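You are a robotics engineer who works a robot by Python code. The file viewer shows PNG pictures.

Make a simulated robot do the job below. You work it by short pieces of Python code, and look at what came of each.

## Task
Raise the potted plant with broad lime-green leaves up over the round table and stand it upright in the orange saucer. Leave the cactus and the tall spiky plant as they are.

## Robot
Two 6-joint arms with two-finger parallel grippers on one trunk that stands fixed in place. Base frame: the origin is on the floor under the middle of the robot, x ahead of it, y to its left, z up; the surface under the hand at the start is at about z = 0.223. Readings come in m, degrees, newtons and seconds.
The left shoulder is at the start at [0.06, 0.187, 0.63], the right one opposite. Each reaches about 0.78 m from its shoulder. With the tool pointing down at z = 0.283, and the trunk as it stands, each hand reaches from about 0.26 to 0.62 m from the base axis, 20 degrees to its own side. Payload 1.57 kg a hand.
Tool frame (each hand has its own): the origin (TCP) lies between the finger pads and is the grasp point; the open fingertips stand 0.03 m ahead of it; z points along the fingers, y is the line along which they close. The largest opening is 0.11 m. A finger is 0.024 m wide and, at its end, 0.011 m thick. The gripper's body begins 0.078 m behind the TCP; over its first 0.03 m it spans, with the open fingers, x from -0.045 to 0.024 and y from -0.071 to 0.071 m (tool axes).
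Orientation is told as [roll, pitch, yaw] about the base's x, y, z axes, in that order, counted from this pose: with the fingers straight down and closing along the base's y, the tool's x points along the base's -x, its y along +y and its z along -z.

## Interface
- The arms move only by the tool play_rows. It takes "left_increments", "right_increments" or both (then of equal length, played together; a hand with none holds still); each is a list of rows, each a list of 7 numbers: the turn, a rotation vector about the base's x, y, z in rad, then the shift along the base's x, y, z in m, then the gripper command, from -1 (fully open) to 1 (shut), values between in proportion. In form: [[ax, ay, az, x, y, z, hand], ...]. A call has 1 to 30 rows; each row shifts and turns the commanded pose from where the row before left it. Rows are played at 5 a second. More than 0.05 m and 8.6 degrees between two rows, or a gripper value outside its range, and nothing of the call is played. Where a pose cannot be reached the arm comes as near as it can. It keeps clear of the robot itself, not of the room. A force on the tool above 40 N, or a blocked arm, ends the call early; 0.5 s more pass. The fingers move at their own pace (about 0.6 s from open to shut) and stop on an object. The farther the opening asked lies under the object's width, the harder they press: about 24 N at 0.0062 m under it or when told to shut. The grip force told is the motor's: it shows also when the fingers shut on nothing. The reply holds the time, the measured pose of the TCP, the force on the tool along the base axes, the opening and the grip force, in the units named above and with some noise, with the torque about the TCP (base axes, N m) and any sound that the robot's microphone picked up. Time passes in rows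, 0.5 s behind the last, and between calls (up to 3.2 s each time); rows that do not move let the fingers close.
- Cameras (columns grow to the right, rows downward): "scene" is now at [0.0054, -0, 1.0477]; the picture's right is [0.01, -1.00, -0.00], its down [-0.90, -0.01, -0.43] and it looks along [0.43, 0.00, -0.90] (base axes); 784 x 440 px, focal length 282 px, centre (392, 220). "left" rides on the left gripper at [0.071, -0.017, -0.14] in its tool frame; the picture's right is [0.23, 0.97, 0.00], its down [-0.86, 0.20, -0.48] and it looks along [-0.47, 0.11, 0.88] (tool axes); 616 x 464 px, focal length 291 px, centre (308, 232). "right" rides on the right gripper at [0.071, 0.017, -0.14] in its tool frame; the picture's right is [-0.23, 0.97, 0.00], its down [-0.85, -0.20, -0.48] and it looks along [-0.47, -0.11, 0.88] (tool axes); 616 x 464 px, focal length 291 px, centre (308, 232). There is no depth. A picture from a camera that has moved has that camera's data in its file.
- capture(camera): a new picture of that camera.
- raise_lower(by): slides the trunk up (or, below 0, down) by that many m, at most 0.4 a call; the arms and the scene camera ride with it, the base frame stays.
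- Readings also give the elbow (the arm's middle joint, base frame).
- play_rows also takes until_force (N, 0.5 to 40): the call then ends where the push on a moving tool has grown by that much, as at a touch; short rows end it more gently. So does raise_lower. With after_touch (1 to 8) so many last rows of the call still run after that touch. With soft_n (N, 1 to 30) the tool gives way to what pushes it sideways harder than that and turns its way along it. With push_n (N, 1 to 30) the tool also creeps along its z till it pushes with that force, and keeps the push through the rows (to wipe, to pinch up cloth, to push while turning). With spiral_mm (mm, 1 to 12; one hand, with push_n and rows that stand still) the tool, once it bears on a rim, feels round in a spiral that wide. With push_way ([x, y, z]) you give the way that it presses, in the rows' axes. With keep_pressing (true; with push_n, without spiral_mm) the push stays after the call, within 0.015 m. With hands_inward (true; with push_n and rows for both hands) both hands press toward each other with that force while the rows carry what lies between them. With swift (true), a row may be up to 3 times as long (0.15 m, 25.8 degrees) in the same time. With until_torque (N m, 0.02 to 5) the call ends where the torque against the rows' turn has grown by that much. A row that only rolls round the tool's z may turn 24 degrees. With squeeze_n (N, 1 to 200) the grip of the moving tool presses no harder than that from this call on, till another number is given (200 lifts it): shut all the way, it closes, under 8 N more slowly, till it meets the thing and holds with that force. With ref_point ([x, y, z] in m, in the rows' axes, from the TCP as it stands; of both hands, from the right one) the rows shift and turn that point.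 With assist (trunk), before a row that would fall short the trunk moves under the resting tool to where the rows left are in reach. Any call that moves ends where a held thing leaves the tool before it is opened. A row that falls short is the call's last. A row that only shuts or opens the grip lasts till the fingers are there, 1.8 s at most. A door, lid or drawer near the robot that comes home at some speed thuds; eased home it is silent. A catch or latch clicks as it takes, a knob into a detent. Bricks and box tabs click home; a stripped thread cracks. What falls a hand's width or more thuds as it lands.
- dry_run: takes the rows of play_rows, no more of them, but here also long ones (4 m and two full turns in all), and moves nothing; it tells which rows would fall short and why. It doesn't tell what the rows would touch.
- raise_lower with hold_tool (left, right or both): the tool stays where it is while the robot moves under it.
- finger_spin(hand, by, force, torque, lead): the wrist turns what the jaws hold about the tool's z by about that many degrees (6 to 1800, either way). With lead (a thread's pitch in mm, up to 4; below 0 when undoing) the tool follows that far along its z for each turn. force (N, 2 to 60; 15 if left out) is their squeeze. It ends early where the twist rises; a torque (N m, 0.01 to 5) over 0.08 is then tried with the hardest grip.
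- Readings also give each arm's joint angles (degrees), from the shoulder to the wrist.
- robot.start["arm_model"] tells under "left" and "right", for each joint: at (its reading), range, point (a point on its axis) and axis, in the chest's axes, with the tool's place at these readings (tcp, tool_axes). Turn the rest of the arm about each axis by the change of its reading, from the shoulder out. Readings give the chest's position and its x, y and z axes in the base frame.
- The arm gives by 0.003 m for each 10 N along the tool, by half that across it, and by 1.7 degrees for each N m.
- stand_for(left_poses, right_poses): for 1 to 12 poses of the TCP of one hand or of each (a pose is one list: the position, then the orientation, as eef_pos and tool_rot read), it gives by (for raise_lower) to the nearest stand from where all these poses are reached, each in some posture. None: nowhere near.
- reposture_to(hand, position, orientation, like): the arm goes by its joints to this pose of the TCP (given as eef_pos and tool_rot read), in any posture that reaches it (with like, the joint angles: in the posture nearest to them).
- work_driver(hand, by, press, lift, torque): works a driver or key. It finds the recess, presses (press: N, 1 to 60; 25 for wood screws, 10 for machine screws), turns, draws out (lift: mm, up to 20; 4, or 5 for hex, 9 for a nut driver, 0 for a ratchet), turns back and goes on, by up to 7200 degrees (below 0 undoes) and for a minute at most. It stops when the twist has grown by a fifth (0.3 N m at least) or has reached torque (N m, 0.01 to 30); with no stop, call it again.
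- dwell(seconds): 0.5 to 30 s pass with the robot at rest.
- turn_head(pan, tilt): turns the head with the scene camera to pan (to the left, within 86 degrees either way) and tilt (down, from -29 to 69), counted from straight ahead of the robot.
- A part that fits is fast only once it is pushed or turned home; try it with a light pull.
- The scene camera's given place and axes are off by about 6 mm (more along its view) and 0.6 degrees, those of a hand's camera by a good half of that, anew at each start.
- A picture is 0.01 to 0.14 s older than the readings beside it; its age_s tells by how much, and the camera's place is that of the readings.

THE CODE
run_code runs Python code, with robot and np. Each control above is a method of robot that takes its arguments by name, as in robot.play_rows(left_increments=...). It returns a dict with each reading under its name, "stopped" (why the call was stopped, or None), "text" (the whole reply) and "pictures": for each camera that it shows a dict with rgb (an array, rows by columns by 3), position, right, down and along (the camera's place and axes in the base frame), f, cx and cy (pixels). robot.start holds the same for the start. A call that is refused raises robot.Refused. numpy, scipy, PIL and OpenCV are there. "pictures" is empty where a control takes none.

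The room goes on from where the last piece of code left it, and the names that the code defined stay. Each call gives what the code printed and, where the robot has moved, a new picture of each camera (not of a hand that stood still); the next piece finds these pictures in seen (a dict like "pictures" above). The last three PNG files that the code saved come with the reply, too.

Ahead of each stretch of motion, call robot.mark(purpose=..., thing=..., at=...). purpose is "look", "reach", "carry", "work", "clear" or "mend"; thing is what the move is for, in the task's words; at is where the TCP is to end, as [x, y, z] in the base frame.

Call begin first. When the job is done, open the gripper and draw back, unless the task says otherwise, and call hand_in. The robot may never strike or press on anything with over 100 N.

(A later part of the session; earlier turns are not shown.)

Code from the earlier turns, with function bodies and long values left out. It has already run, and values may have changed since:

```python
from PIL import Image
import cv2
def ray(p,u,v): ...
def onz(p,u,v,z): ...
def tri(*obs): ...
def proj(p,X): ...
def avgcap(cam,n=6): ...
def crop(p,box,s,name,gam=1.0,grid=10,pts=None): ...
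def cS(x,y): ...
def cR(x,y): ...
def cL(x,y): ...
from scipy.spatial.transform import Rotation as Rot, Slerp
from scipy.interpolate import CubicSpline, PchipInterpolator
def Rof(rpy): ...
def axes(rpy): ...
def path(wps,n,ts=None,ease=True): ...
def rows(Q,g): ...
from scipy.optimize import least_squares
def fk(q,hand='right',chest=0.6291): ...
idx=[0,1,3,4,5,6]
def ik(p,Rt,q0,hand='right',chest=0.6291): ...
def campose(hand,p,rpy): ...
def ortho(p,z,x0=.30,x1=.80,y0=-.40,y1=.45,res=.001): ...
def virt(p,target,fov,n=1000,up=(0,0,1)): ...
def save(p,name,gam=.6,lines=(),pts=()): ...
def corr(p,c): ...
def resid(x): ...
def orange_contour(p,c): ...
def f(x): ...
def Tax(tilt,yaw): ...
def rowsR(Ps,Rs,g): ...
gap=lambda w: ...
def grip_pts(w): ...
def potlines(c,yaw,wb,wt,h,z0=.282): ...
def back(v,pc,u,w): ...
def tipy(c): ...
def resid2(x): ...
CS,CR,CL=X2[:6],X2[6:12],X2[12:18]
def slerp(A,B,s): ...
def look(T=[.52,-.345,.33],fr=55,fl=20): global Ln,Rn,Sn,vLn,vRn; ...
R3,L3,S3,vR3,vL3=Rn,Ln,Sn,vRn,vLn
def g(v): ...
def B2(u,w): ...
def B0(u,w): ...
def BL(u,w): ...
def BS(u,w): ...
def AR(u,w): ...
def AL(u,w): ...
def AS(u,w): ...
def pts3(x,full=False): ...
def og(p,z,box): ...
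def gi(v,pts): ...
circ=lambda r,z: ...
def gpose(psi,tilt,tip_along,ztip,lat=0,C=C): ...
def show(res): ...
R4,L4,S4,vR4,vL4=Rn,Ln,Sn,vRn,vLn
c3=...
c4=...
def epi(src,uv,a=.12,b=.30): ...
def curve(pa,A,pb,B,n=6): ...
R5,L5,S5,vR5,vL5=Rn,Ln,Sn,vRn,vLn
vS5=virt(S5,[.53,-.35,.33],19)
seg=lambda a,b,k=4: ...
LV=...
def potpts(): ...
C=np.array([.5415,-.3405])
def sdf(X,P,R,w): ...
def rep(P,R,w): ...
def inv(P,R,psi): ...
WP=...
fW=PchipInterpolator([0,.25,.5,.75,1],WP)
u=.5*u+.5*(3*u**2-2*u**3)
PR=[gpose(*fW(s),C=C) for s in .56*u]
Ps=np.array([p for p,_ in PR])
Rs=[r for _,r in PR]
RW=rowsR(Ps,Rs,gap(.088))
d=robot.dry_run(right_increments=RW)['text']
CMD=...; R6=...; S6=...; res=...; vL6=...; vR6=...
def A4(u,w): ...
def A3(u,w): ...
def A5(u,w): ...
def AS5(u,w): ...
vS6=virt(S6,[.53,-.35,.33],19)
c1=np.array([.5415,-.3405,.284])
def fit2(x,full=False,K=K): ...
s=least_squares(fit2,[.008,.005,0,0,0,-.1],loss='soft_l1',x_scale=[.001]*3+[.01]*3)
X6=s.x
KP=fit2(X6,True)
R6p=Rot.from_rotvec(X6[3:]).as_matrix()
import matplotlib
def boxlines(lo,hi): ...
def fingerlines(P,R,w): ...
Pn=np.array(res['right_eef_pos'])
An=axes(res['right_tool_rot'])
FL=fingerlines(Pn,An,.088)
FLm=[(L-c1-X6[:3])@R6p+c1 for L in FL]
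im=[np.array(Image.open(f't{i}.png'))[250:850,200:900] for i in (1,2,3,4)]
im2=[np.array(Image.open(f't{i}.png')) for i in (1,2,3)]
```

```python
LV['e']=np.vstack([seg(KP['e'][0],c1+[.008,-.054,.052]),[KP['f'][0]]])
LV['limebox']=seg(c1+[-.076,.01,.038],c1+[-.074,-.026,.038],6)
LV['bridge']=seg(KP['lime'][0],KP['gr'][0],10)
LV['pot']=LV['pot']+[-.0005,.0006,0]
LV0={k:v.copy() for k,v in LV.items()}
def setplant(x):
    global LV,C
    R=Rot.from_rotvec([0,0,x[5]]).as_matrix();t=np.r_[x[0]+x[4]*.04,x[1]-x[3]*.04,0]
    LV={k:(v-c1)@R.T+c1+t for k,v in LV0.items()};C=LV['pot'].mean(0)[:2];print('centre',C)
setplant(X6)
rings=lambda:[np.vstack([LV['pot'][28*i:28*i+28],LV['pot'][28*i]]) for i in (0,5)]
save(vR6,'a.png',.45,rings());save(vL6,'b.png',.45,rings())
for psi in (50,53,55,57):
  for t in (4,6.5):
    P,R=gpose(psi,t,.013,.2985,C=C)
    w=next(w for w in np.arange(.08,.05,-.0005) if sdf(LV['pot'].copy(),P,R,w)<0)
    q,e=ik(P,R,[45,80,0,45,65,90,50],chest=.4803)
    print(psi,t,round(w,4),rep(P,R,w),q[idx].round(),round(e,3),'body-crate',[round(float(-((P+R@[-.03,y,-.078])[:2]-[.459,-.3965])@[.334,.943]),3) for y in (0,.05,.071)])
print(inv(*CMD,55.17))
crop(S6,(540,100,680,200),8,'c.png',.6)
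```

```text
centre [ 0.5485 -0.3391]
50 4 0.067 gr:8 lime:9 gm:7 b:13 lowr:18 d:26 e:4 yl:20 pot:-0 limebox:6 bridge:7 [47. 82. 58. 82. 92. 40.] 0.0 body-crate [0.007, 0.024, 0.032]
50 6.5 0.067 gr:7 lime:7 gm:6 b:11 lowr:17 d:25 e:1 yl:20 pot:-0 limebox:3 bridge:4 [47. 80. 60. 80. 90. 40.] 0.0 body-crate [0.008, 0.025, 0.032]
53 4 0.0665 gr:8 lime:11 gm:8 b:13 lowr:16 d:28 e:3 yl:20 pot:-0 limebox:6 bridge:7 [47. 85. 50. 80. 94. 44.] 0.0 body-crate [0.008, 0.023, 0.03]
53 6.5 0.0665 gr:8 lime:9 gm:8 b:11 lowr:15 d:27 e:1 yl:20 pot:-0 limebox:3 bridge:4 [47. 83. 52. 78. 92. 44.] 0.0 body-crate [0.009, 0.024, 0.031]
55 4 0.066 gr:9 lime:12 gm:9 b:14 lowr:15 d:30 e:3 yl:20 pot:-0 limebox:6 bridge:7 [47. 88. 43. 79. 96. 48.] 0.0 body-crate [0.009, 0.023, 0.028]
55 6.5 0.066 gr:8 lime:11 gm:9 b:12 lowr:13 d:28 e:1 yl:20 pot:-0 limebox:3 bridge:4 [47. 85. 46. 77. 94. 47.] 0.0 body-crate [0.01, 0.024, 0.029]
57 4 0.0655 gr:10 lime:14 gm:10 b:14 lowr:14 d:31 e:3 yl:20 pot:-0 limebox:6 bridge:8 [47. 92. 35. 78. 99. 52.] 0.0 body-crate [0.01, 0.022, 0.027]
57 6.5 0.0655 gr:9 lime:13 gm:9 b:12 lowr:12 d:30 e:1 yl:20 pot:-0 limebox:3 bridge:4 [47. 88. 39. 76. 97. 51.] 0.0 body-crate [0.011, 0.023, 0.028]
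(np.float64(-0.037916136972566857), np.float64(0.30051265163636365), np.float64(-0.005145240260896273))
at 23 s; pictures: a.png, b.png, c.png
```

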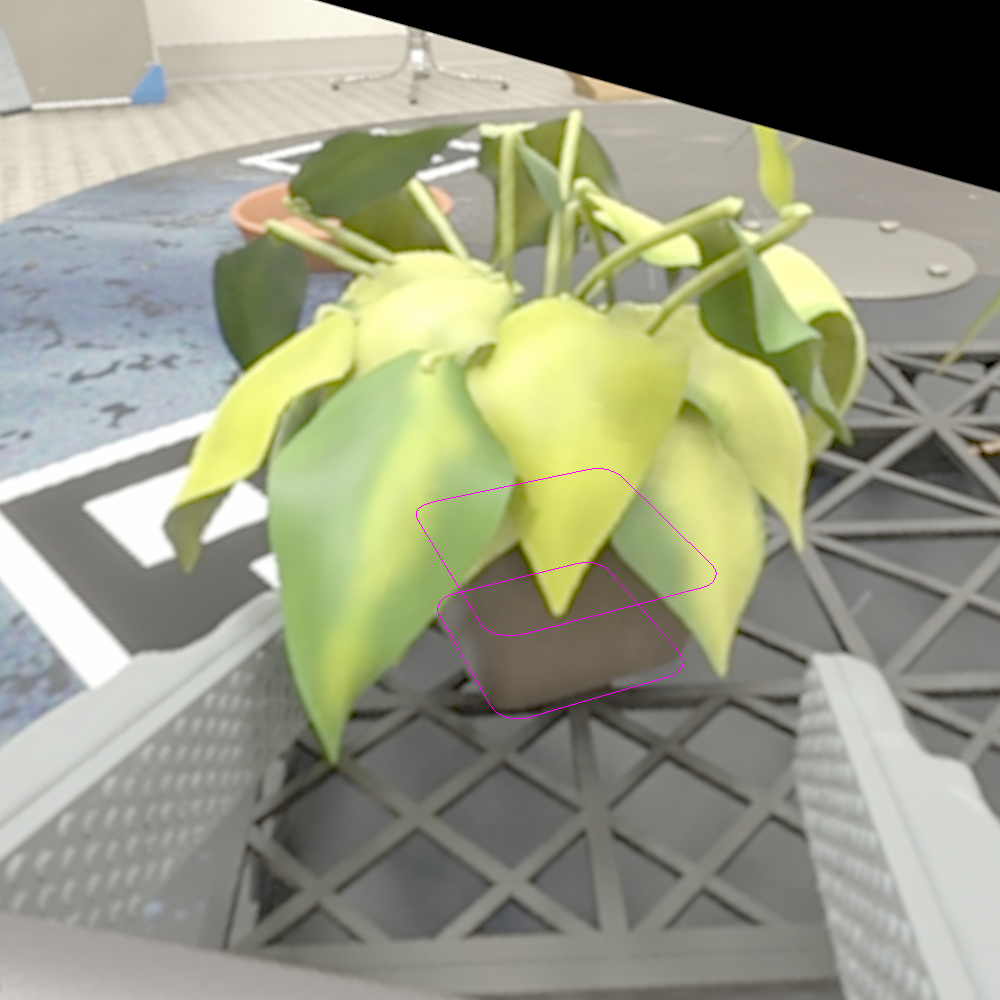

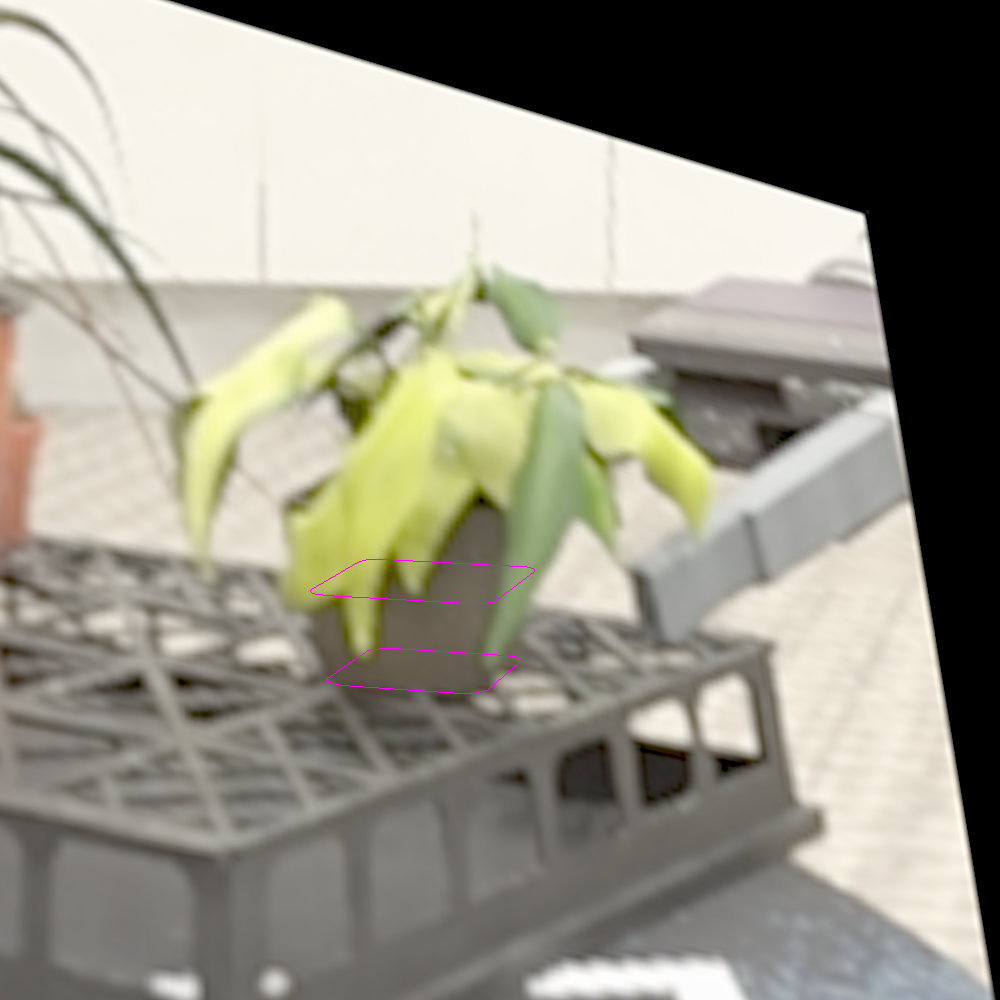

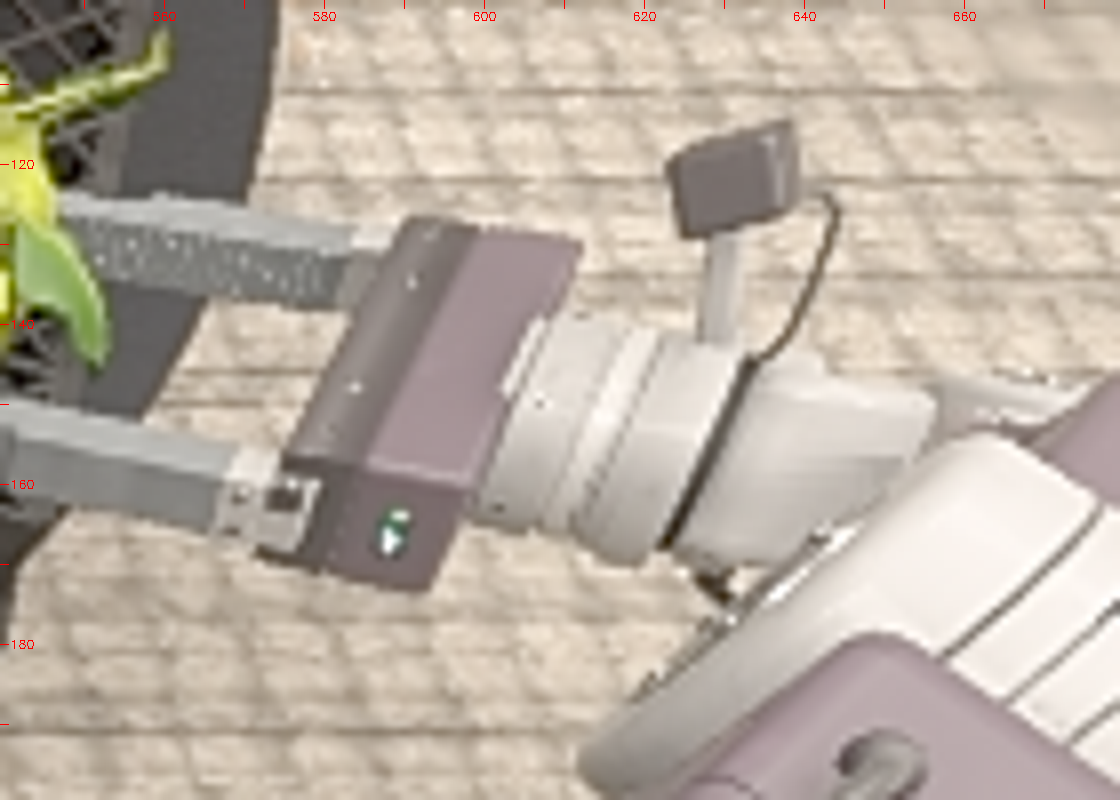

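```python
C=C+[.0004,.001]
a0=inv(*CMD,55.17)
WP=np.array([[55.17,19,*a0],[50,8,a0[0]+.001,.2992,-.0025],[50,5,-.022,.2985,-.005]])
fW=PchipInterpolator([0,.55,1],WP)
PR=[gpose(*fW(s),C=C) for s in np.linspace(0,1,11)];PR[0]=CMD
for P,R in PR[::2]: print(P.round(4),rep(P,R,.088),ik(P,R,[45,80,0,45,65,90,50],chest=.4803)[0][3].round())
RW=rowsR([p for p,_ in PR],[r for _,r in PR],gap(.088));d=robot.dry_run(right_increments=RW)['text'];print(d)
def shiftL(va,vb,box=(160,250,600,660)):
    a=cv2.cvtColor(va['rgb'],cv2.COLOR_RGB2GRAY)-va['rgb'][...,2];b=cv2.cvtColor(vb['rgb'],cv2.COLOR_RGB2GRAY)-vb['rgb'][...,2]
    M=cv2.matchTemplate(b[box[1]-80:box[3]+80,box[0]-80:box[2]+80],a[box[1]:box[3],box[0]:box[2]],cv2.TM_CCOEFF_NORMED)
    return np.array(np.unravel_index(M.argmax(),M.shape))[::-1]-80,round(float(M.max()),3)
if 'every row' in d:
    robot.mark(purpose='reach',thing='potted plant with broad lime-green leaves',at=[float(x) for x in gpose(52,5,.013,.2985,C=C)[0]])
    res=robot.play_rows(right_increments=RW,until_force=4);show(res);CMD=PR[-1];print(CMD[0])
    look([.53,-.35,.33],55,20);R7,L7,S7,vR7,vL7=Rn,Ln,Sn,vRn,vLn;vS7=virt(S7,[.53,-.35,.33],19)
    print(shiftL(vL6,vL7),shiftL(vS6,vS7,(100,200,750,750)))
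    save(vR7,'a.png',.45,rings());save(vL7,'b.png',.45,rings())
```

```text
[ 0.5149 -0.3965  0.3103] gr:16 lime:14 gm:18 b:16 lowr:19 d:42 e:16 yl:47 pot:28 limebox:1 bridge:1 46.0
[ 0.5104 -0.3942  0.3072] gr:23 lime:11 gm:16 b:16 lowr:23 d:40 e:12 yl:45 pot:30 limebox:3 bridge:5 52.0
[ 0.5078 -0.3923  0.3047] gr:29 lime:10 gm:15 b:17 lowr:25 d:38 e:10 yl:44 pot:31 limebox:6 bridge:7 55.0
[ 0.5076 -0.3913  0.303 ] gr:31 lime:11 gm:14 b:17 lowr:26 d:38 e:10 yl:43 pot:31 limebox:7 bridge:9 55.0
[ 0.5119 -0.3873  0.3018] gr:30 lime:11 gm:11 b:17 lowr:26 d:39 e:11 yl:38 pot:26 limebox:8 bridge:9 53.0
[ 0.5194 -0.3811  0.3011] gr:29 lime:10 gm:10 b:16 lowr:24 d:40 e:12 yl:31 pot:21 limebox:8 bridge:9 53.0
every row is in reach
None
time: 25.3
right_eef_pos: [0.5182, -0.3818, 0.3014]
right_tool_rot: [-0.7, 84.7, -130.6]
right_wrist_force: [-1.3, -1.3, -0.7]
right_ft_torque: [0.0, 0.03, 0.01]
right_finger_gap: 0.088
right_grasp_force: 0.1
right_joint angles: [51.4, 82.7, 0.0, 53.7, 78.0, 94.0, 42.6]
chest position: [0.0002, -0.0003, 0.4803]
[ 0.5194 -0.3811  0.3011]
(array([-4,  1]), 0.994) (array([-2,  1]), 0.995)
at 25 s; pictures: scene, right, a.png, b.png
```

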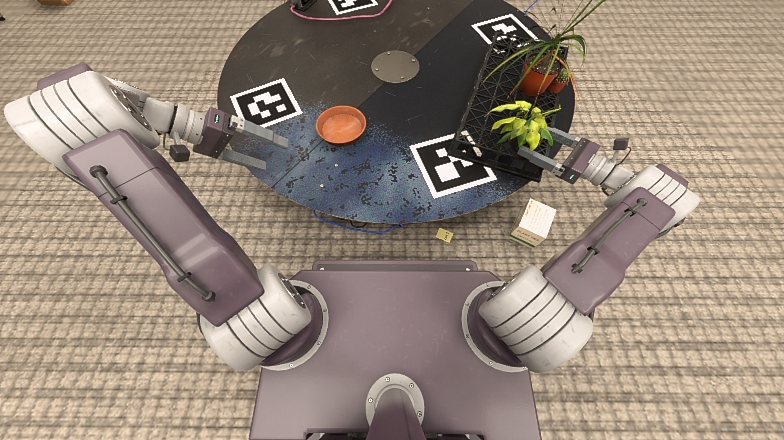

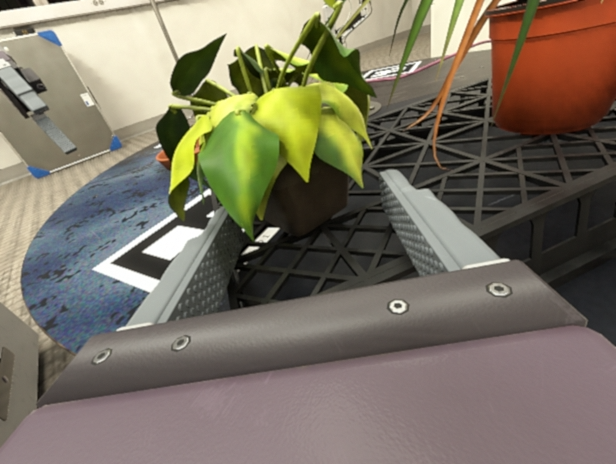

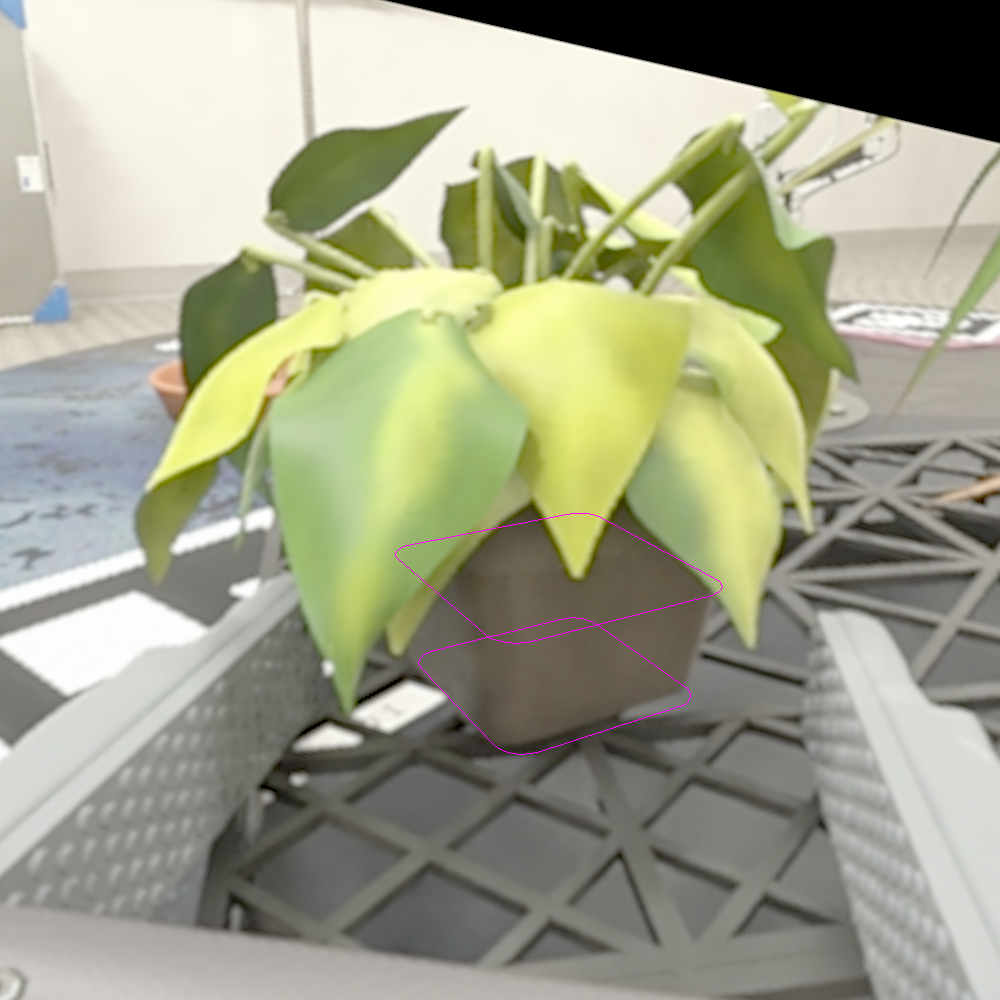

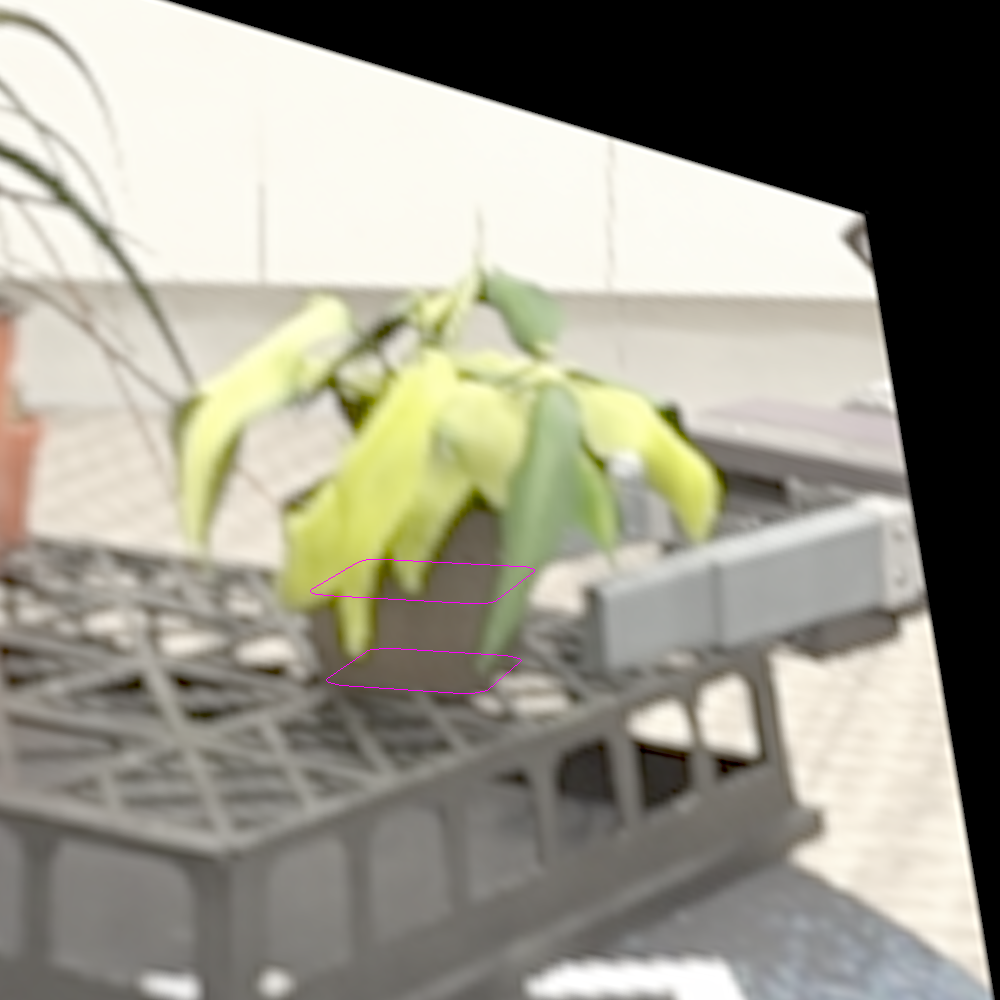

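```python
MP={k:v[0] for k,v in KP.items()}
def fitpose(obs,x0,planar=True):
    def full(x): return np.array([x[0],x[1],0,0,0,x[2]]) if planar else x
    def f(x):
        x=full(x);R=Rot.from_rotvec(x[3:]).as_matrix()
        return np.concatenate([(proj(v,R@(MP[k]-c1)+c1+x[:3])-[u,w])*290/v['f'] for k,v,u,w in obs])
    s=least_squares(f,x0[[0,1,5]] if planar else x0,loss='soft_l1',x_scale=.003);x=full(s.x)
    print(x[:3],np.degrees(x[3:]),'rms px',np.sqrt(np.mean(s.fun**2)).round(2));return x
o7=[('lime',vR7,158,585),('gr',vR7,347,715),('d',vR7,577,580),('e',vR7,751,648),('f',vR7,811,535),('dark',vR7,858,382),('glbase',vR7,245,250),('stalk',vR7,735,122),('up',vR7,467,107),('gm',vR7,238,548),('grbase',vR7,430,317),
('lime',vL7,703,543),('long',vL7,200,570),('leaf2',vL7,355,660),('lowl',vL7,408,597),('gl',vL7,483,670)]
X7=fitpose(o7,X6);fitpose(o7,X6,False)
R7p=Rot.from_rotvec(X7[3:]).as_matrix()
v7m=dict(vR7);v7m.update(position=R7p.T@(vR7['position']-c1-X7[:3])+c1,**{k:R7p.T@vR7[k] for k in ('right','down','along')})
print('low r',tri((v7m,399,657),(vR3,701,647))[0]-c1)
setplant(X7);print(inv(*CMD,50))
for al in (-.02,-.01,0,.013): print(al,rep(*gpose(50,5,al,.2985,-.007,C=C),.088))
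save(vR7,'a.png',.4,rings())
```

```text
[0.0071 0.0019 0.    ] [ 0.      0.     -5.8706] rms px 1.29
[ 0.0074  0.0017 -0.0008] [-0.5844 -0.0094 -6.0107] rms px 1.1
low r [-0.0454 -0.0393  0.0337]
centre [ 0.5481 -0.3379]
(np.float64(-0.02165903028987459), np.float64(0.2985), np.float64(-0.0057187762698048174))
-0.02 gr:25 lime:10 gm:13 b:15 lowr:21 d:44 e:15 yl:31 pot:20 limebox:8 bridge:9
-0.01 gr:24 lime:9 gm:12 b:15 lowr:21 d:43 e:15 yl:24 pot:10 limebox:7 bridge:8
0 gr:21 lime:8 gm:8 b:14 lowr:20 d:43 e:15 yl:19 pot:4 limebox:6 bridge:7
0.013 gr:8 lime:7 gm:5 b:13 lowr:20 d:39 e:14 yl:18 pot:4 limebox:5 bridge:6
at 25 s; pictures: a.png
```

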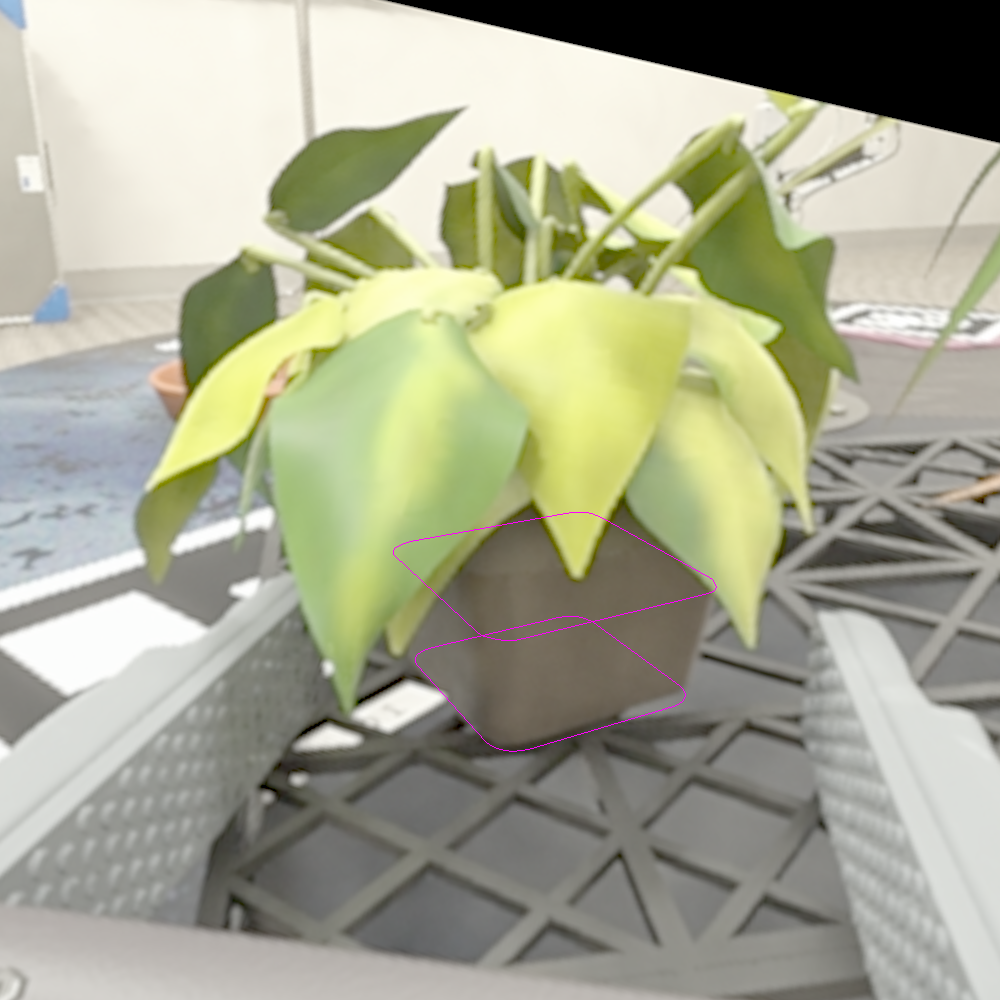

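```python
G=gpose(50,5,.0135,.2985,-.007,C=C)
s=np.linspace(0,1,8)
RW=rowsR(CMD[0]+np.outer(s,G[0]-CMD[0]),[G[1]]*8,gap(.088))
res=robot.play_rows(right_increments=RW,until_force=4);show(res);CMD=G;print(CMD[0])
look([.53,-.35,.33],62,20);R8,L8,S8,vR8,vL8=Rn,Ln,Sn,vRn,vLn;vS8=virt(S8,[.53,-.35,.33],19)
print(shiftL(vL7,vL8),shiftL(vS7,vS8,(100,200,750,750)))
save(vR8,'a.png',.4,rings());save(vL8,'b.png',.45,rings())
```

```text
None
time: 27.1
right_eef_pos: [0.542, -0.355, 0.3015]
right_tool_rot: [-0.4, 84.7, -130.2]
right_wrist_force: [-0.7, 0.9, -0.8]
right_ft_torque: [0.0, -0.05, 0.01]
right_finger_gap: 0.088
right_grasp_force: 0.4
right_joint angles: [47.3, 81.7, 0.0, 56.1, 81.0, 91.0, 41.8]
chest position: [0.0002, -0.0002, 0.4803]
[ 0.543  -0.355   0.3011]
(array([-40,  -1]), 0.942) (array([-32,  -7]), 0.93)
at 27 s; pictures: scene, right, a.png, b.png
```

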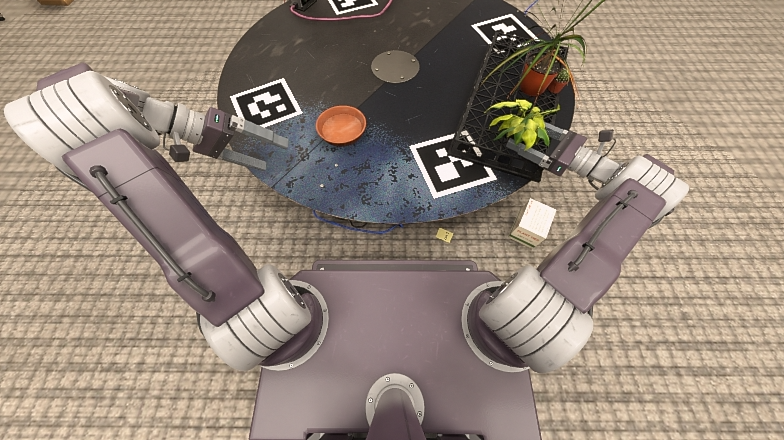

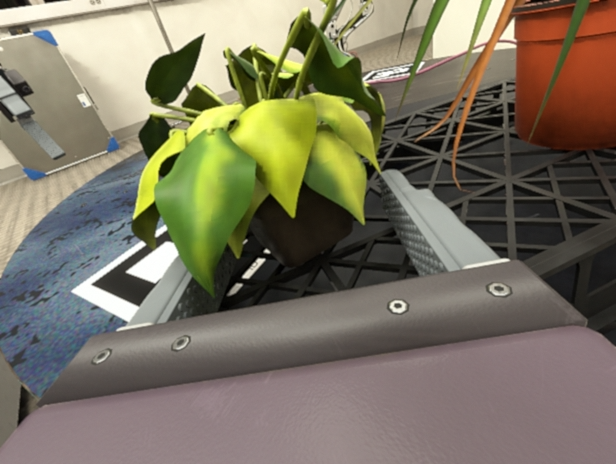

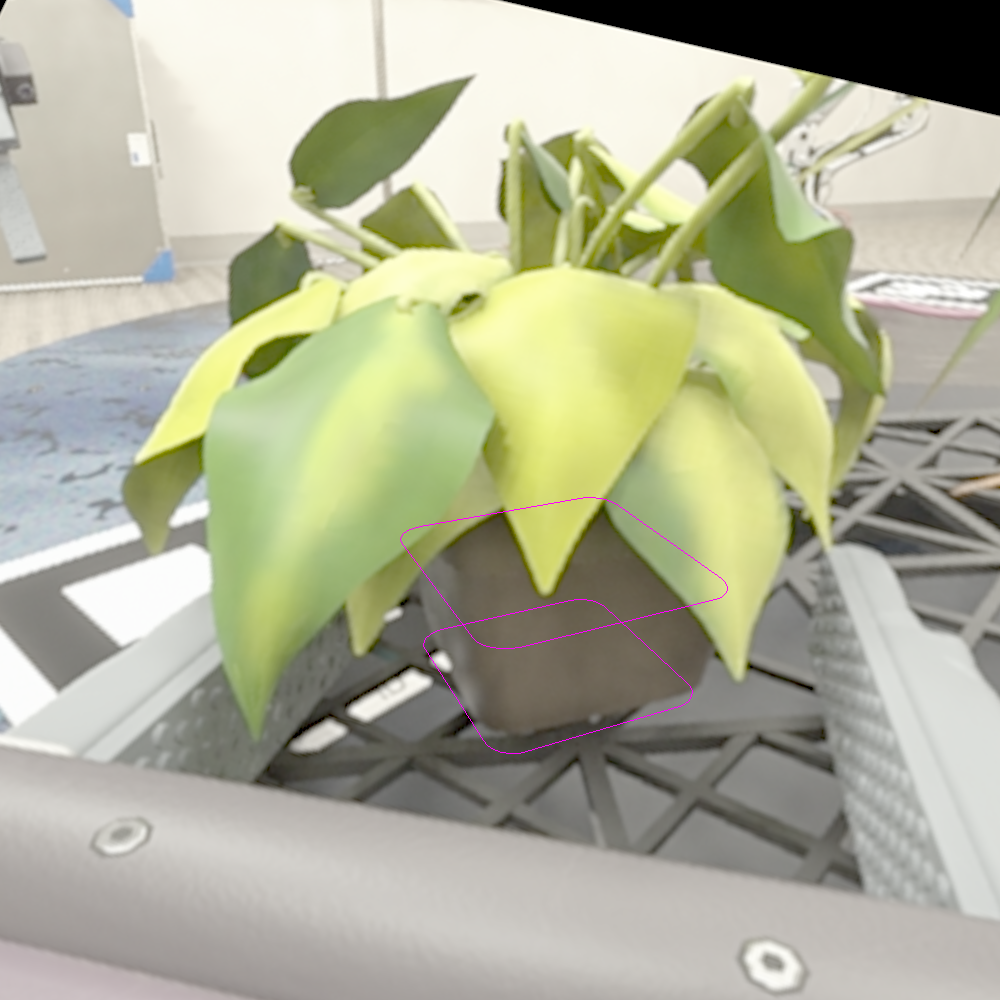

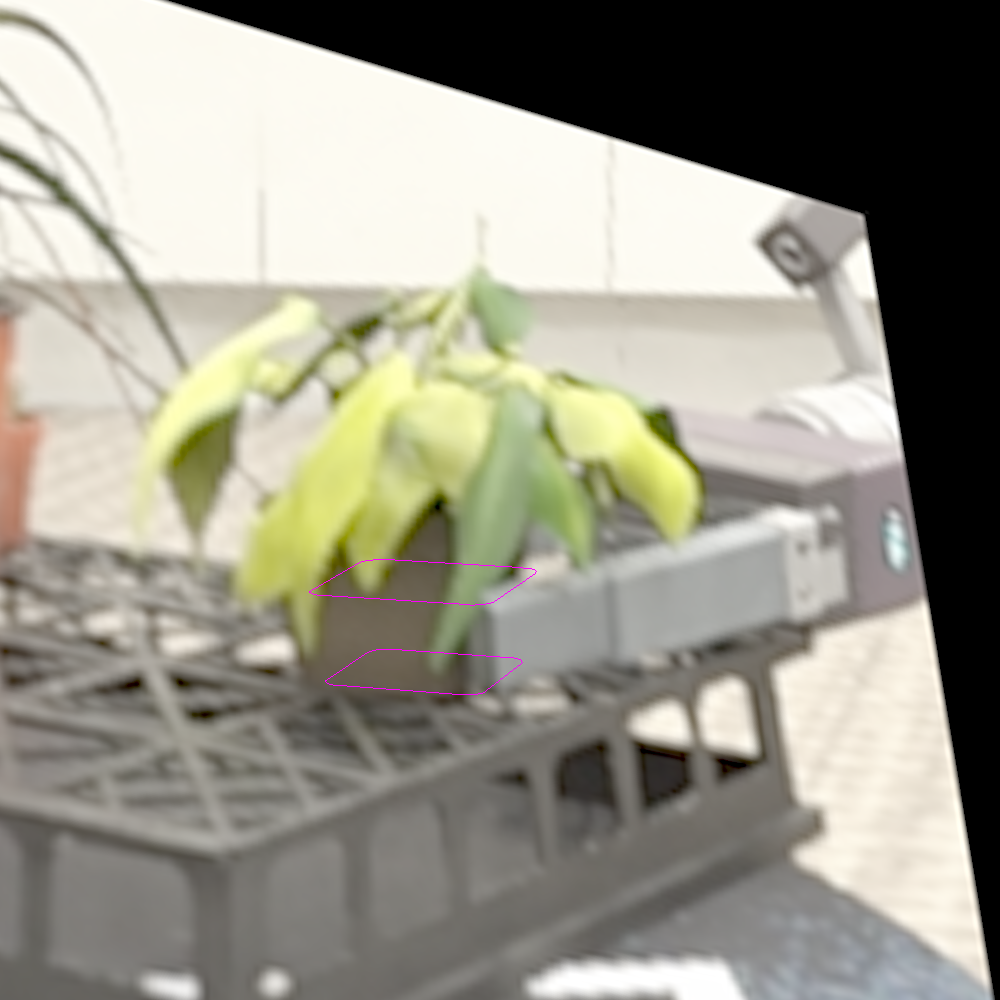

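```python
MP['lowr']=c1+[-.0454,-.0393,.0337]
o8=[('lime',vR8,156,554),('gr',vR8,256,742),('d',vR8,546,598),('e',vR8,738,682),('f',vR8,829,551),('dark',vR8,884,397),('glbase',vR8,280,226),('stalk',vR8,745,85),('up',vR8,474,76),('grbase',vR8,407,303),('lowr',vR8,360,657),
('lime',vL8,675,546),('long',vL8,138,560),('leaf2',vL8,305,660),('lowl',vL8,367,595),('gl',vL8,437,672),('gm',vL8,587,570)]
X8=fitpose(o8,X7);fitpose(o8,X7,False)
setplant(X8);Pn=np.array(res['right_eef_pos']);An=axes(res['right_tool_rot']);print(inv(Pn,An,49.8));print(rep(Pn,An,.088))
ring=(LV['pot'][28*5:28*6]-Pn)@An
print('left corner',ring[ring[:,1].argmin()],'right corner',ring[ring[:,1].argmax()])
W=lambda x,X:Rot.from_rotvec(x[3:]).as_matrix()@(X-c1)+c1+x[:3]
for k in ('lime','gm','gr','lowr','e'): print(k,'moved',(W(X8,MP[k])-W(X7,MP[k])).round(4),'tool',((W(X8,MP[k])-Pn)@An).round(4))
Xc=c1+[-.025,.023,.025];print('corner moved',W(X8,Xc)-W(X7,Xc))
save(vR8,'a.png',.4,rings()+fingerlines(Pn,An,.088));save(vL8,'b.png',.45,rings())
```

```text
[0.0103 0.003  0.    ] [  0.       0.     -11.7652] rms px 1.16
[ 0.0106  0.0034 -0.0008] [ -0.2349   0.0002 -11.6718] rms px 0.87
centre [ 0.5514 -0.3368]
(np.float64(0.00988439351909565), np.float64(0.2987289499067849), np.float64(-0.0043255765124025364))
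gr:13 lime:8 gm:5 b:13 lowr:18 d:41 e:17 yl:17 pot:6 limebox:5 bridge:6
left corner [ 0.0099 -0.0373  0.0258] right corner [0.0087 0.0285 0.0127]
lime moved [0.0038 0.0089 0.    ] tool [ 0.0188 -0.0676 -0.0235]
gm moved [0.0056 0.0071 0.    ] tool [ 0.0172 -0.0646  0.0014]
gr moved [-0.0022  0.0081  0.    ] tool [ 0.0171 -0.0268 -0.0656]
lowr moved [-0.0001  0.0063  0.    ] tool [ 0.0128 -0.0253 -0.0376]
e moved [-0.0028  0.0016  0.    ] tool [ 0.0138  0.0272 -0.0315]
corner moved [0.006  0.0032 0.    ]
at 27 s; pictures: a.png, b.png
```

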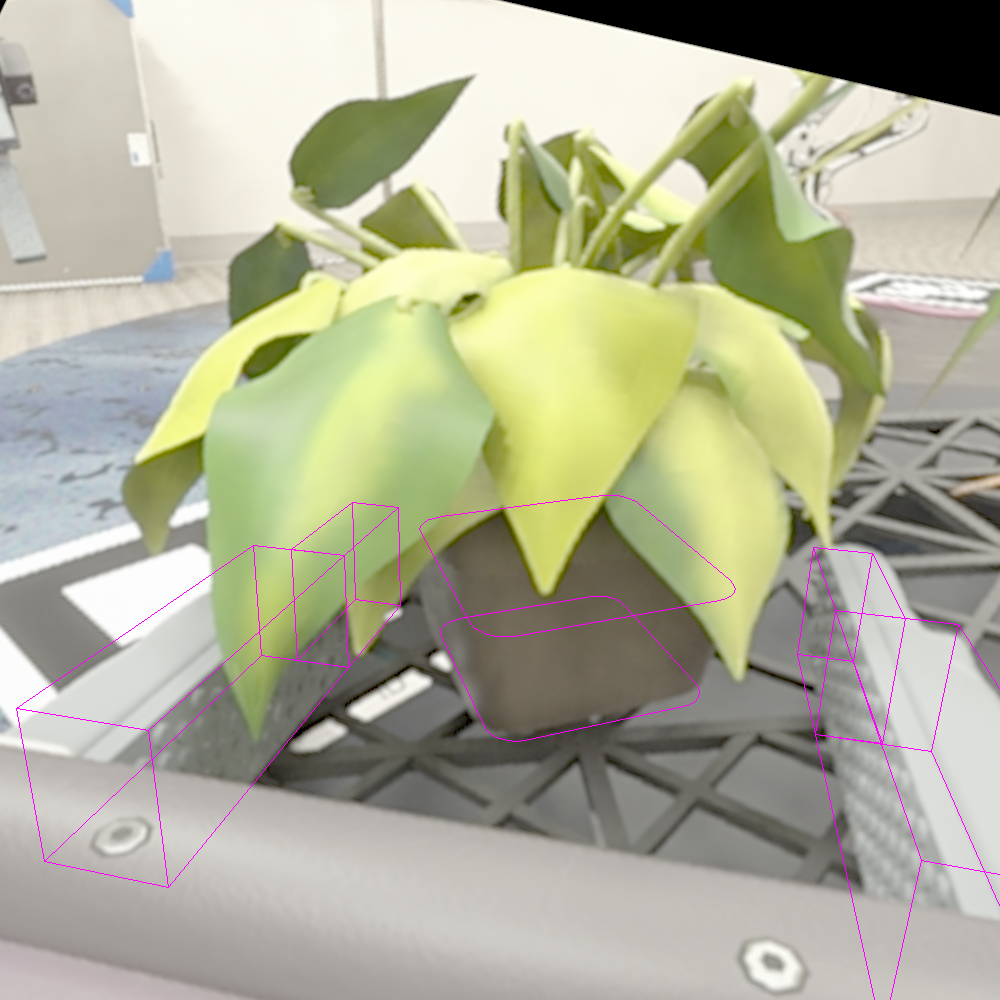

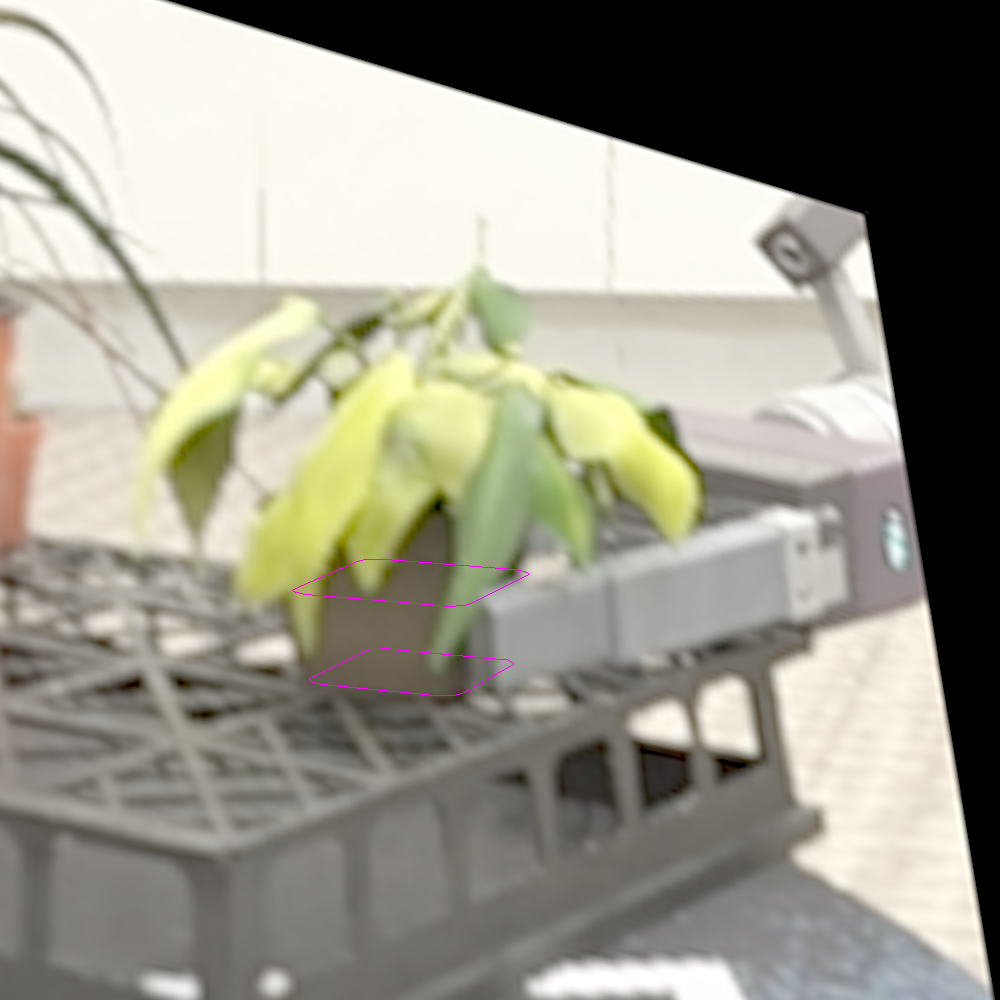

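```python
a0=inv(*CMD,50)
WP=np.array([[50,5,*a0],[52,4.5,a0[0]+.002,.298,-.004],[53,4.5,.018,.2978,-.004]])
fW=PchipInterpolator([0,.5,1],WP)
PR=[gpose(*fW(s),C=C) for s in np.linspace(0,1,8)];PR[0]=CMD
P,R=PR[-1];ring=(LV['pot'][28*5:28*6]-P)@R;print(rep(P,R,.076),ring[ring[:,1].argmin()],ring[ring[:,1].argmax()],[round(float(-((P+R@[-.03,y,-.078])[:2]-[.459,-.3965])@[.334,.943]),3) for y in (-.03,0,.03)])
for P,R in (CMD,):print([round(float(-((P+R@[-.03,y,-.078])[:2]-[.459,-.3965])@[.334,.943]),3) for y in (-.05,-.03,0,.03)])
print([onz(vR7,*uv,.284).round(4) for uv in ((240,915),(550,940),(860,945))],[onz(vR4,*uv,.284).round(4) for uv in ((378,915),(700,820),(990,725))])
crop(S8,(500,100,620,190),9,'a.png',.5)
```

```text
gr:6 lime:15 gm:10 b:14 lowr:12 d:34 e:13 yl:19 pot:1 limebox:7 bridge:6 [ 0.0104 -0.0366  0.0193] [0.0091 0.0286 0.003 ] [-0.007, 0.002, 0.011]
[-0.009, -0.002, 0.008, 0.019]
[array([ 0.4726, -0.3744,  0.284 ]), array([ 0.5086, -0.4008,  0.284 ]), array([ 0.5453, -0.4231,  0.284 ])] [array([ 0.461 , -0.3913,  0.284 ]), array([ 0.5236, -0.416 ,  0.284 ]), array([ 0.5961, -0.4416,  0.284 ])]
at 27 s; pictures: a.png
```

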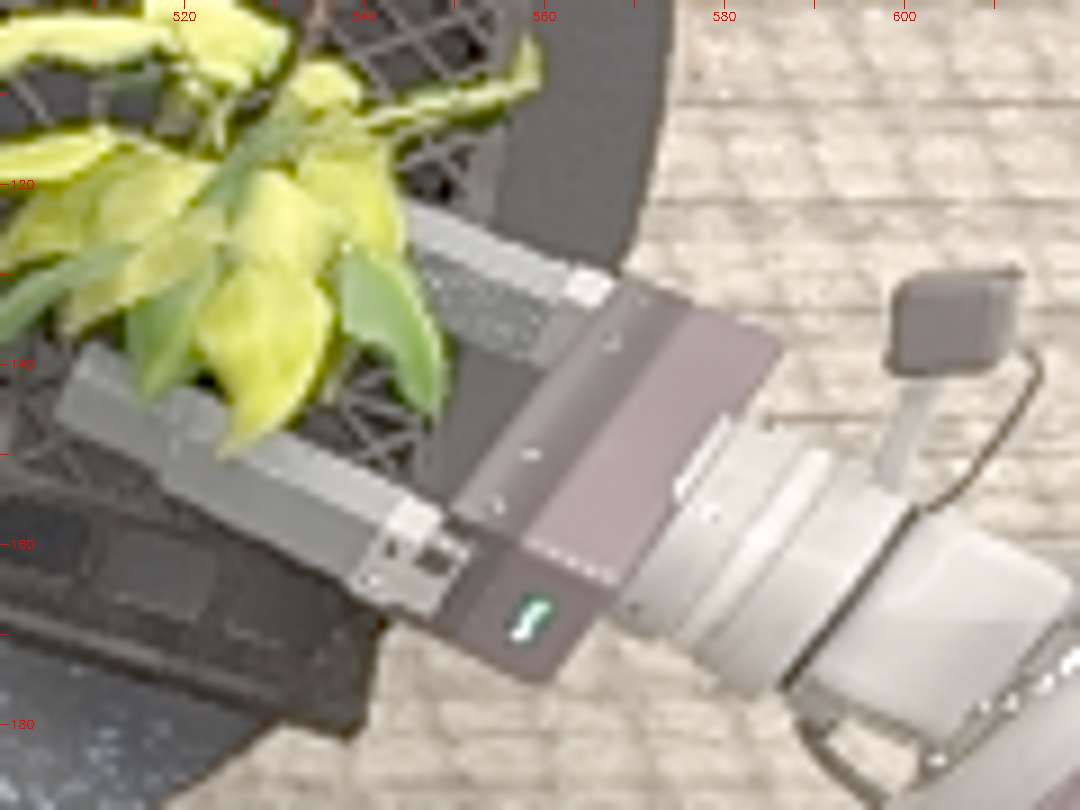

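```python
WP=np.array([[50,5,*a0],[52,5,a0[0]+.0015,.2985,-.004],[53,5,.017,.2985,-.004]])
fW=PchipInterpolator([0,.5,1],WP)
PR=[gpose(*fW(s),C=C) for s in np.linspace(0,1,7)];PR[0]=CMD
RW=rowsR([p for p,_ in PR],[r for _,r in PR],gap(.076))
res=robot.play_rows(right_increments=RW,until_force=4,squeeze_n=14);show(res);CMD=PR[-1];print(CMD[0])
look([.53,-.35,.33],62,20);R9,L9,S9,vR9,vL9=Rn,Ln,Sn,vRn,vLn;vS9=virt(S9,[.53,-.35,.33],19)
print(shiftL(vL8,vL9),shiftL(vS8,vS9,(100,200,750,750)))
Pn=np.array(res['right_eef_pos']);An=axes(res['right_tool_rot'])
save(vR9,'a.png',.4,rings()+fingerlines(Pn,An,res['right_finger_gap']));save(vL9,'b.png',.45,rings())
```

```text
None
time: 28.6
right_eef_pos: [0.5463, -0.3479, 0.3012]
right_tool_rot: [1.2, 84.8, -126.0]
right_wrist_force: [-0.1, 0.5, 0.3]
right_ft_torque: [-0.03, 0.01, 0.01]
right_finger_gap: 0.0758
right_grasp_force: 0.1
right_joint angles: [46.2, 84.1, 0.0, 50.2, 80.0, 92.8, 44.8]
chest position: [0.0002, -0.0002, 0.4803]
[ 0.5469 -0.3495  0.3011]
(array([-28,  -4]), 0.977) (array([-11, -15]), 0.973)
at 29 s; pictures: scene, right, a.png, b.png
```

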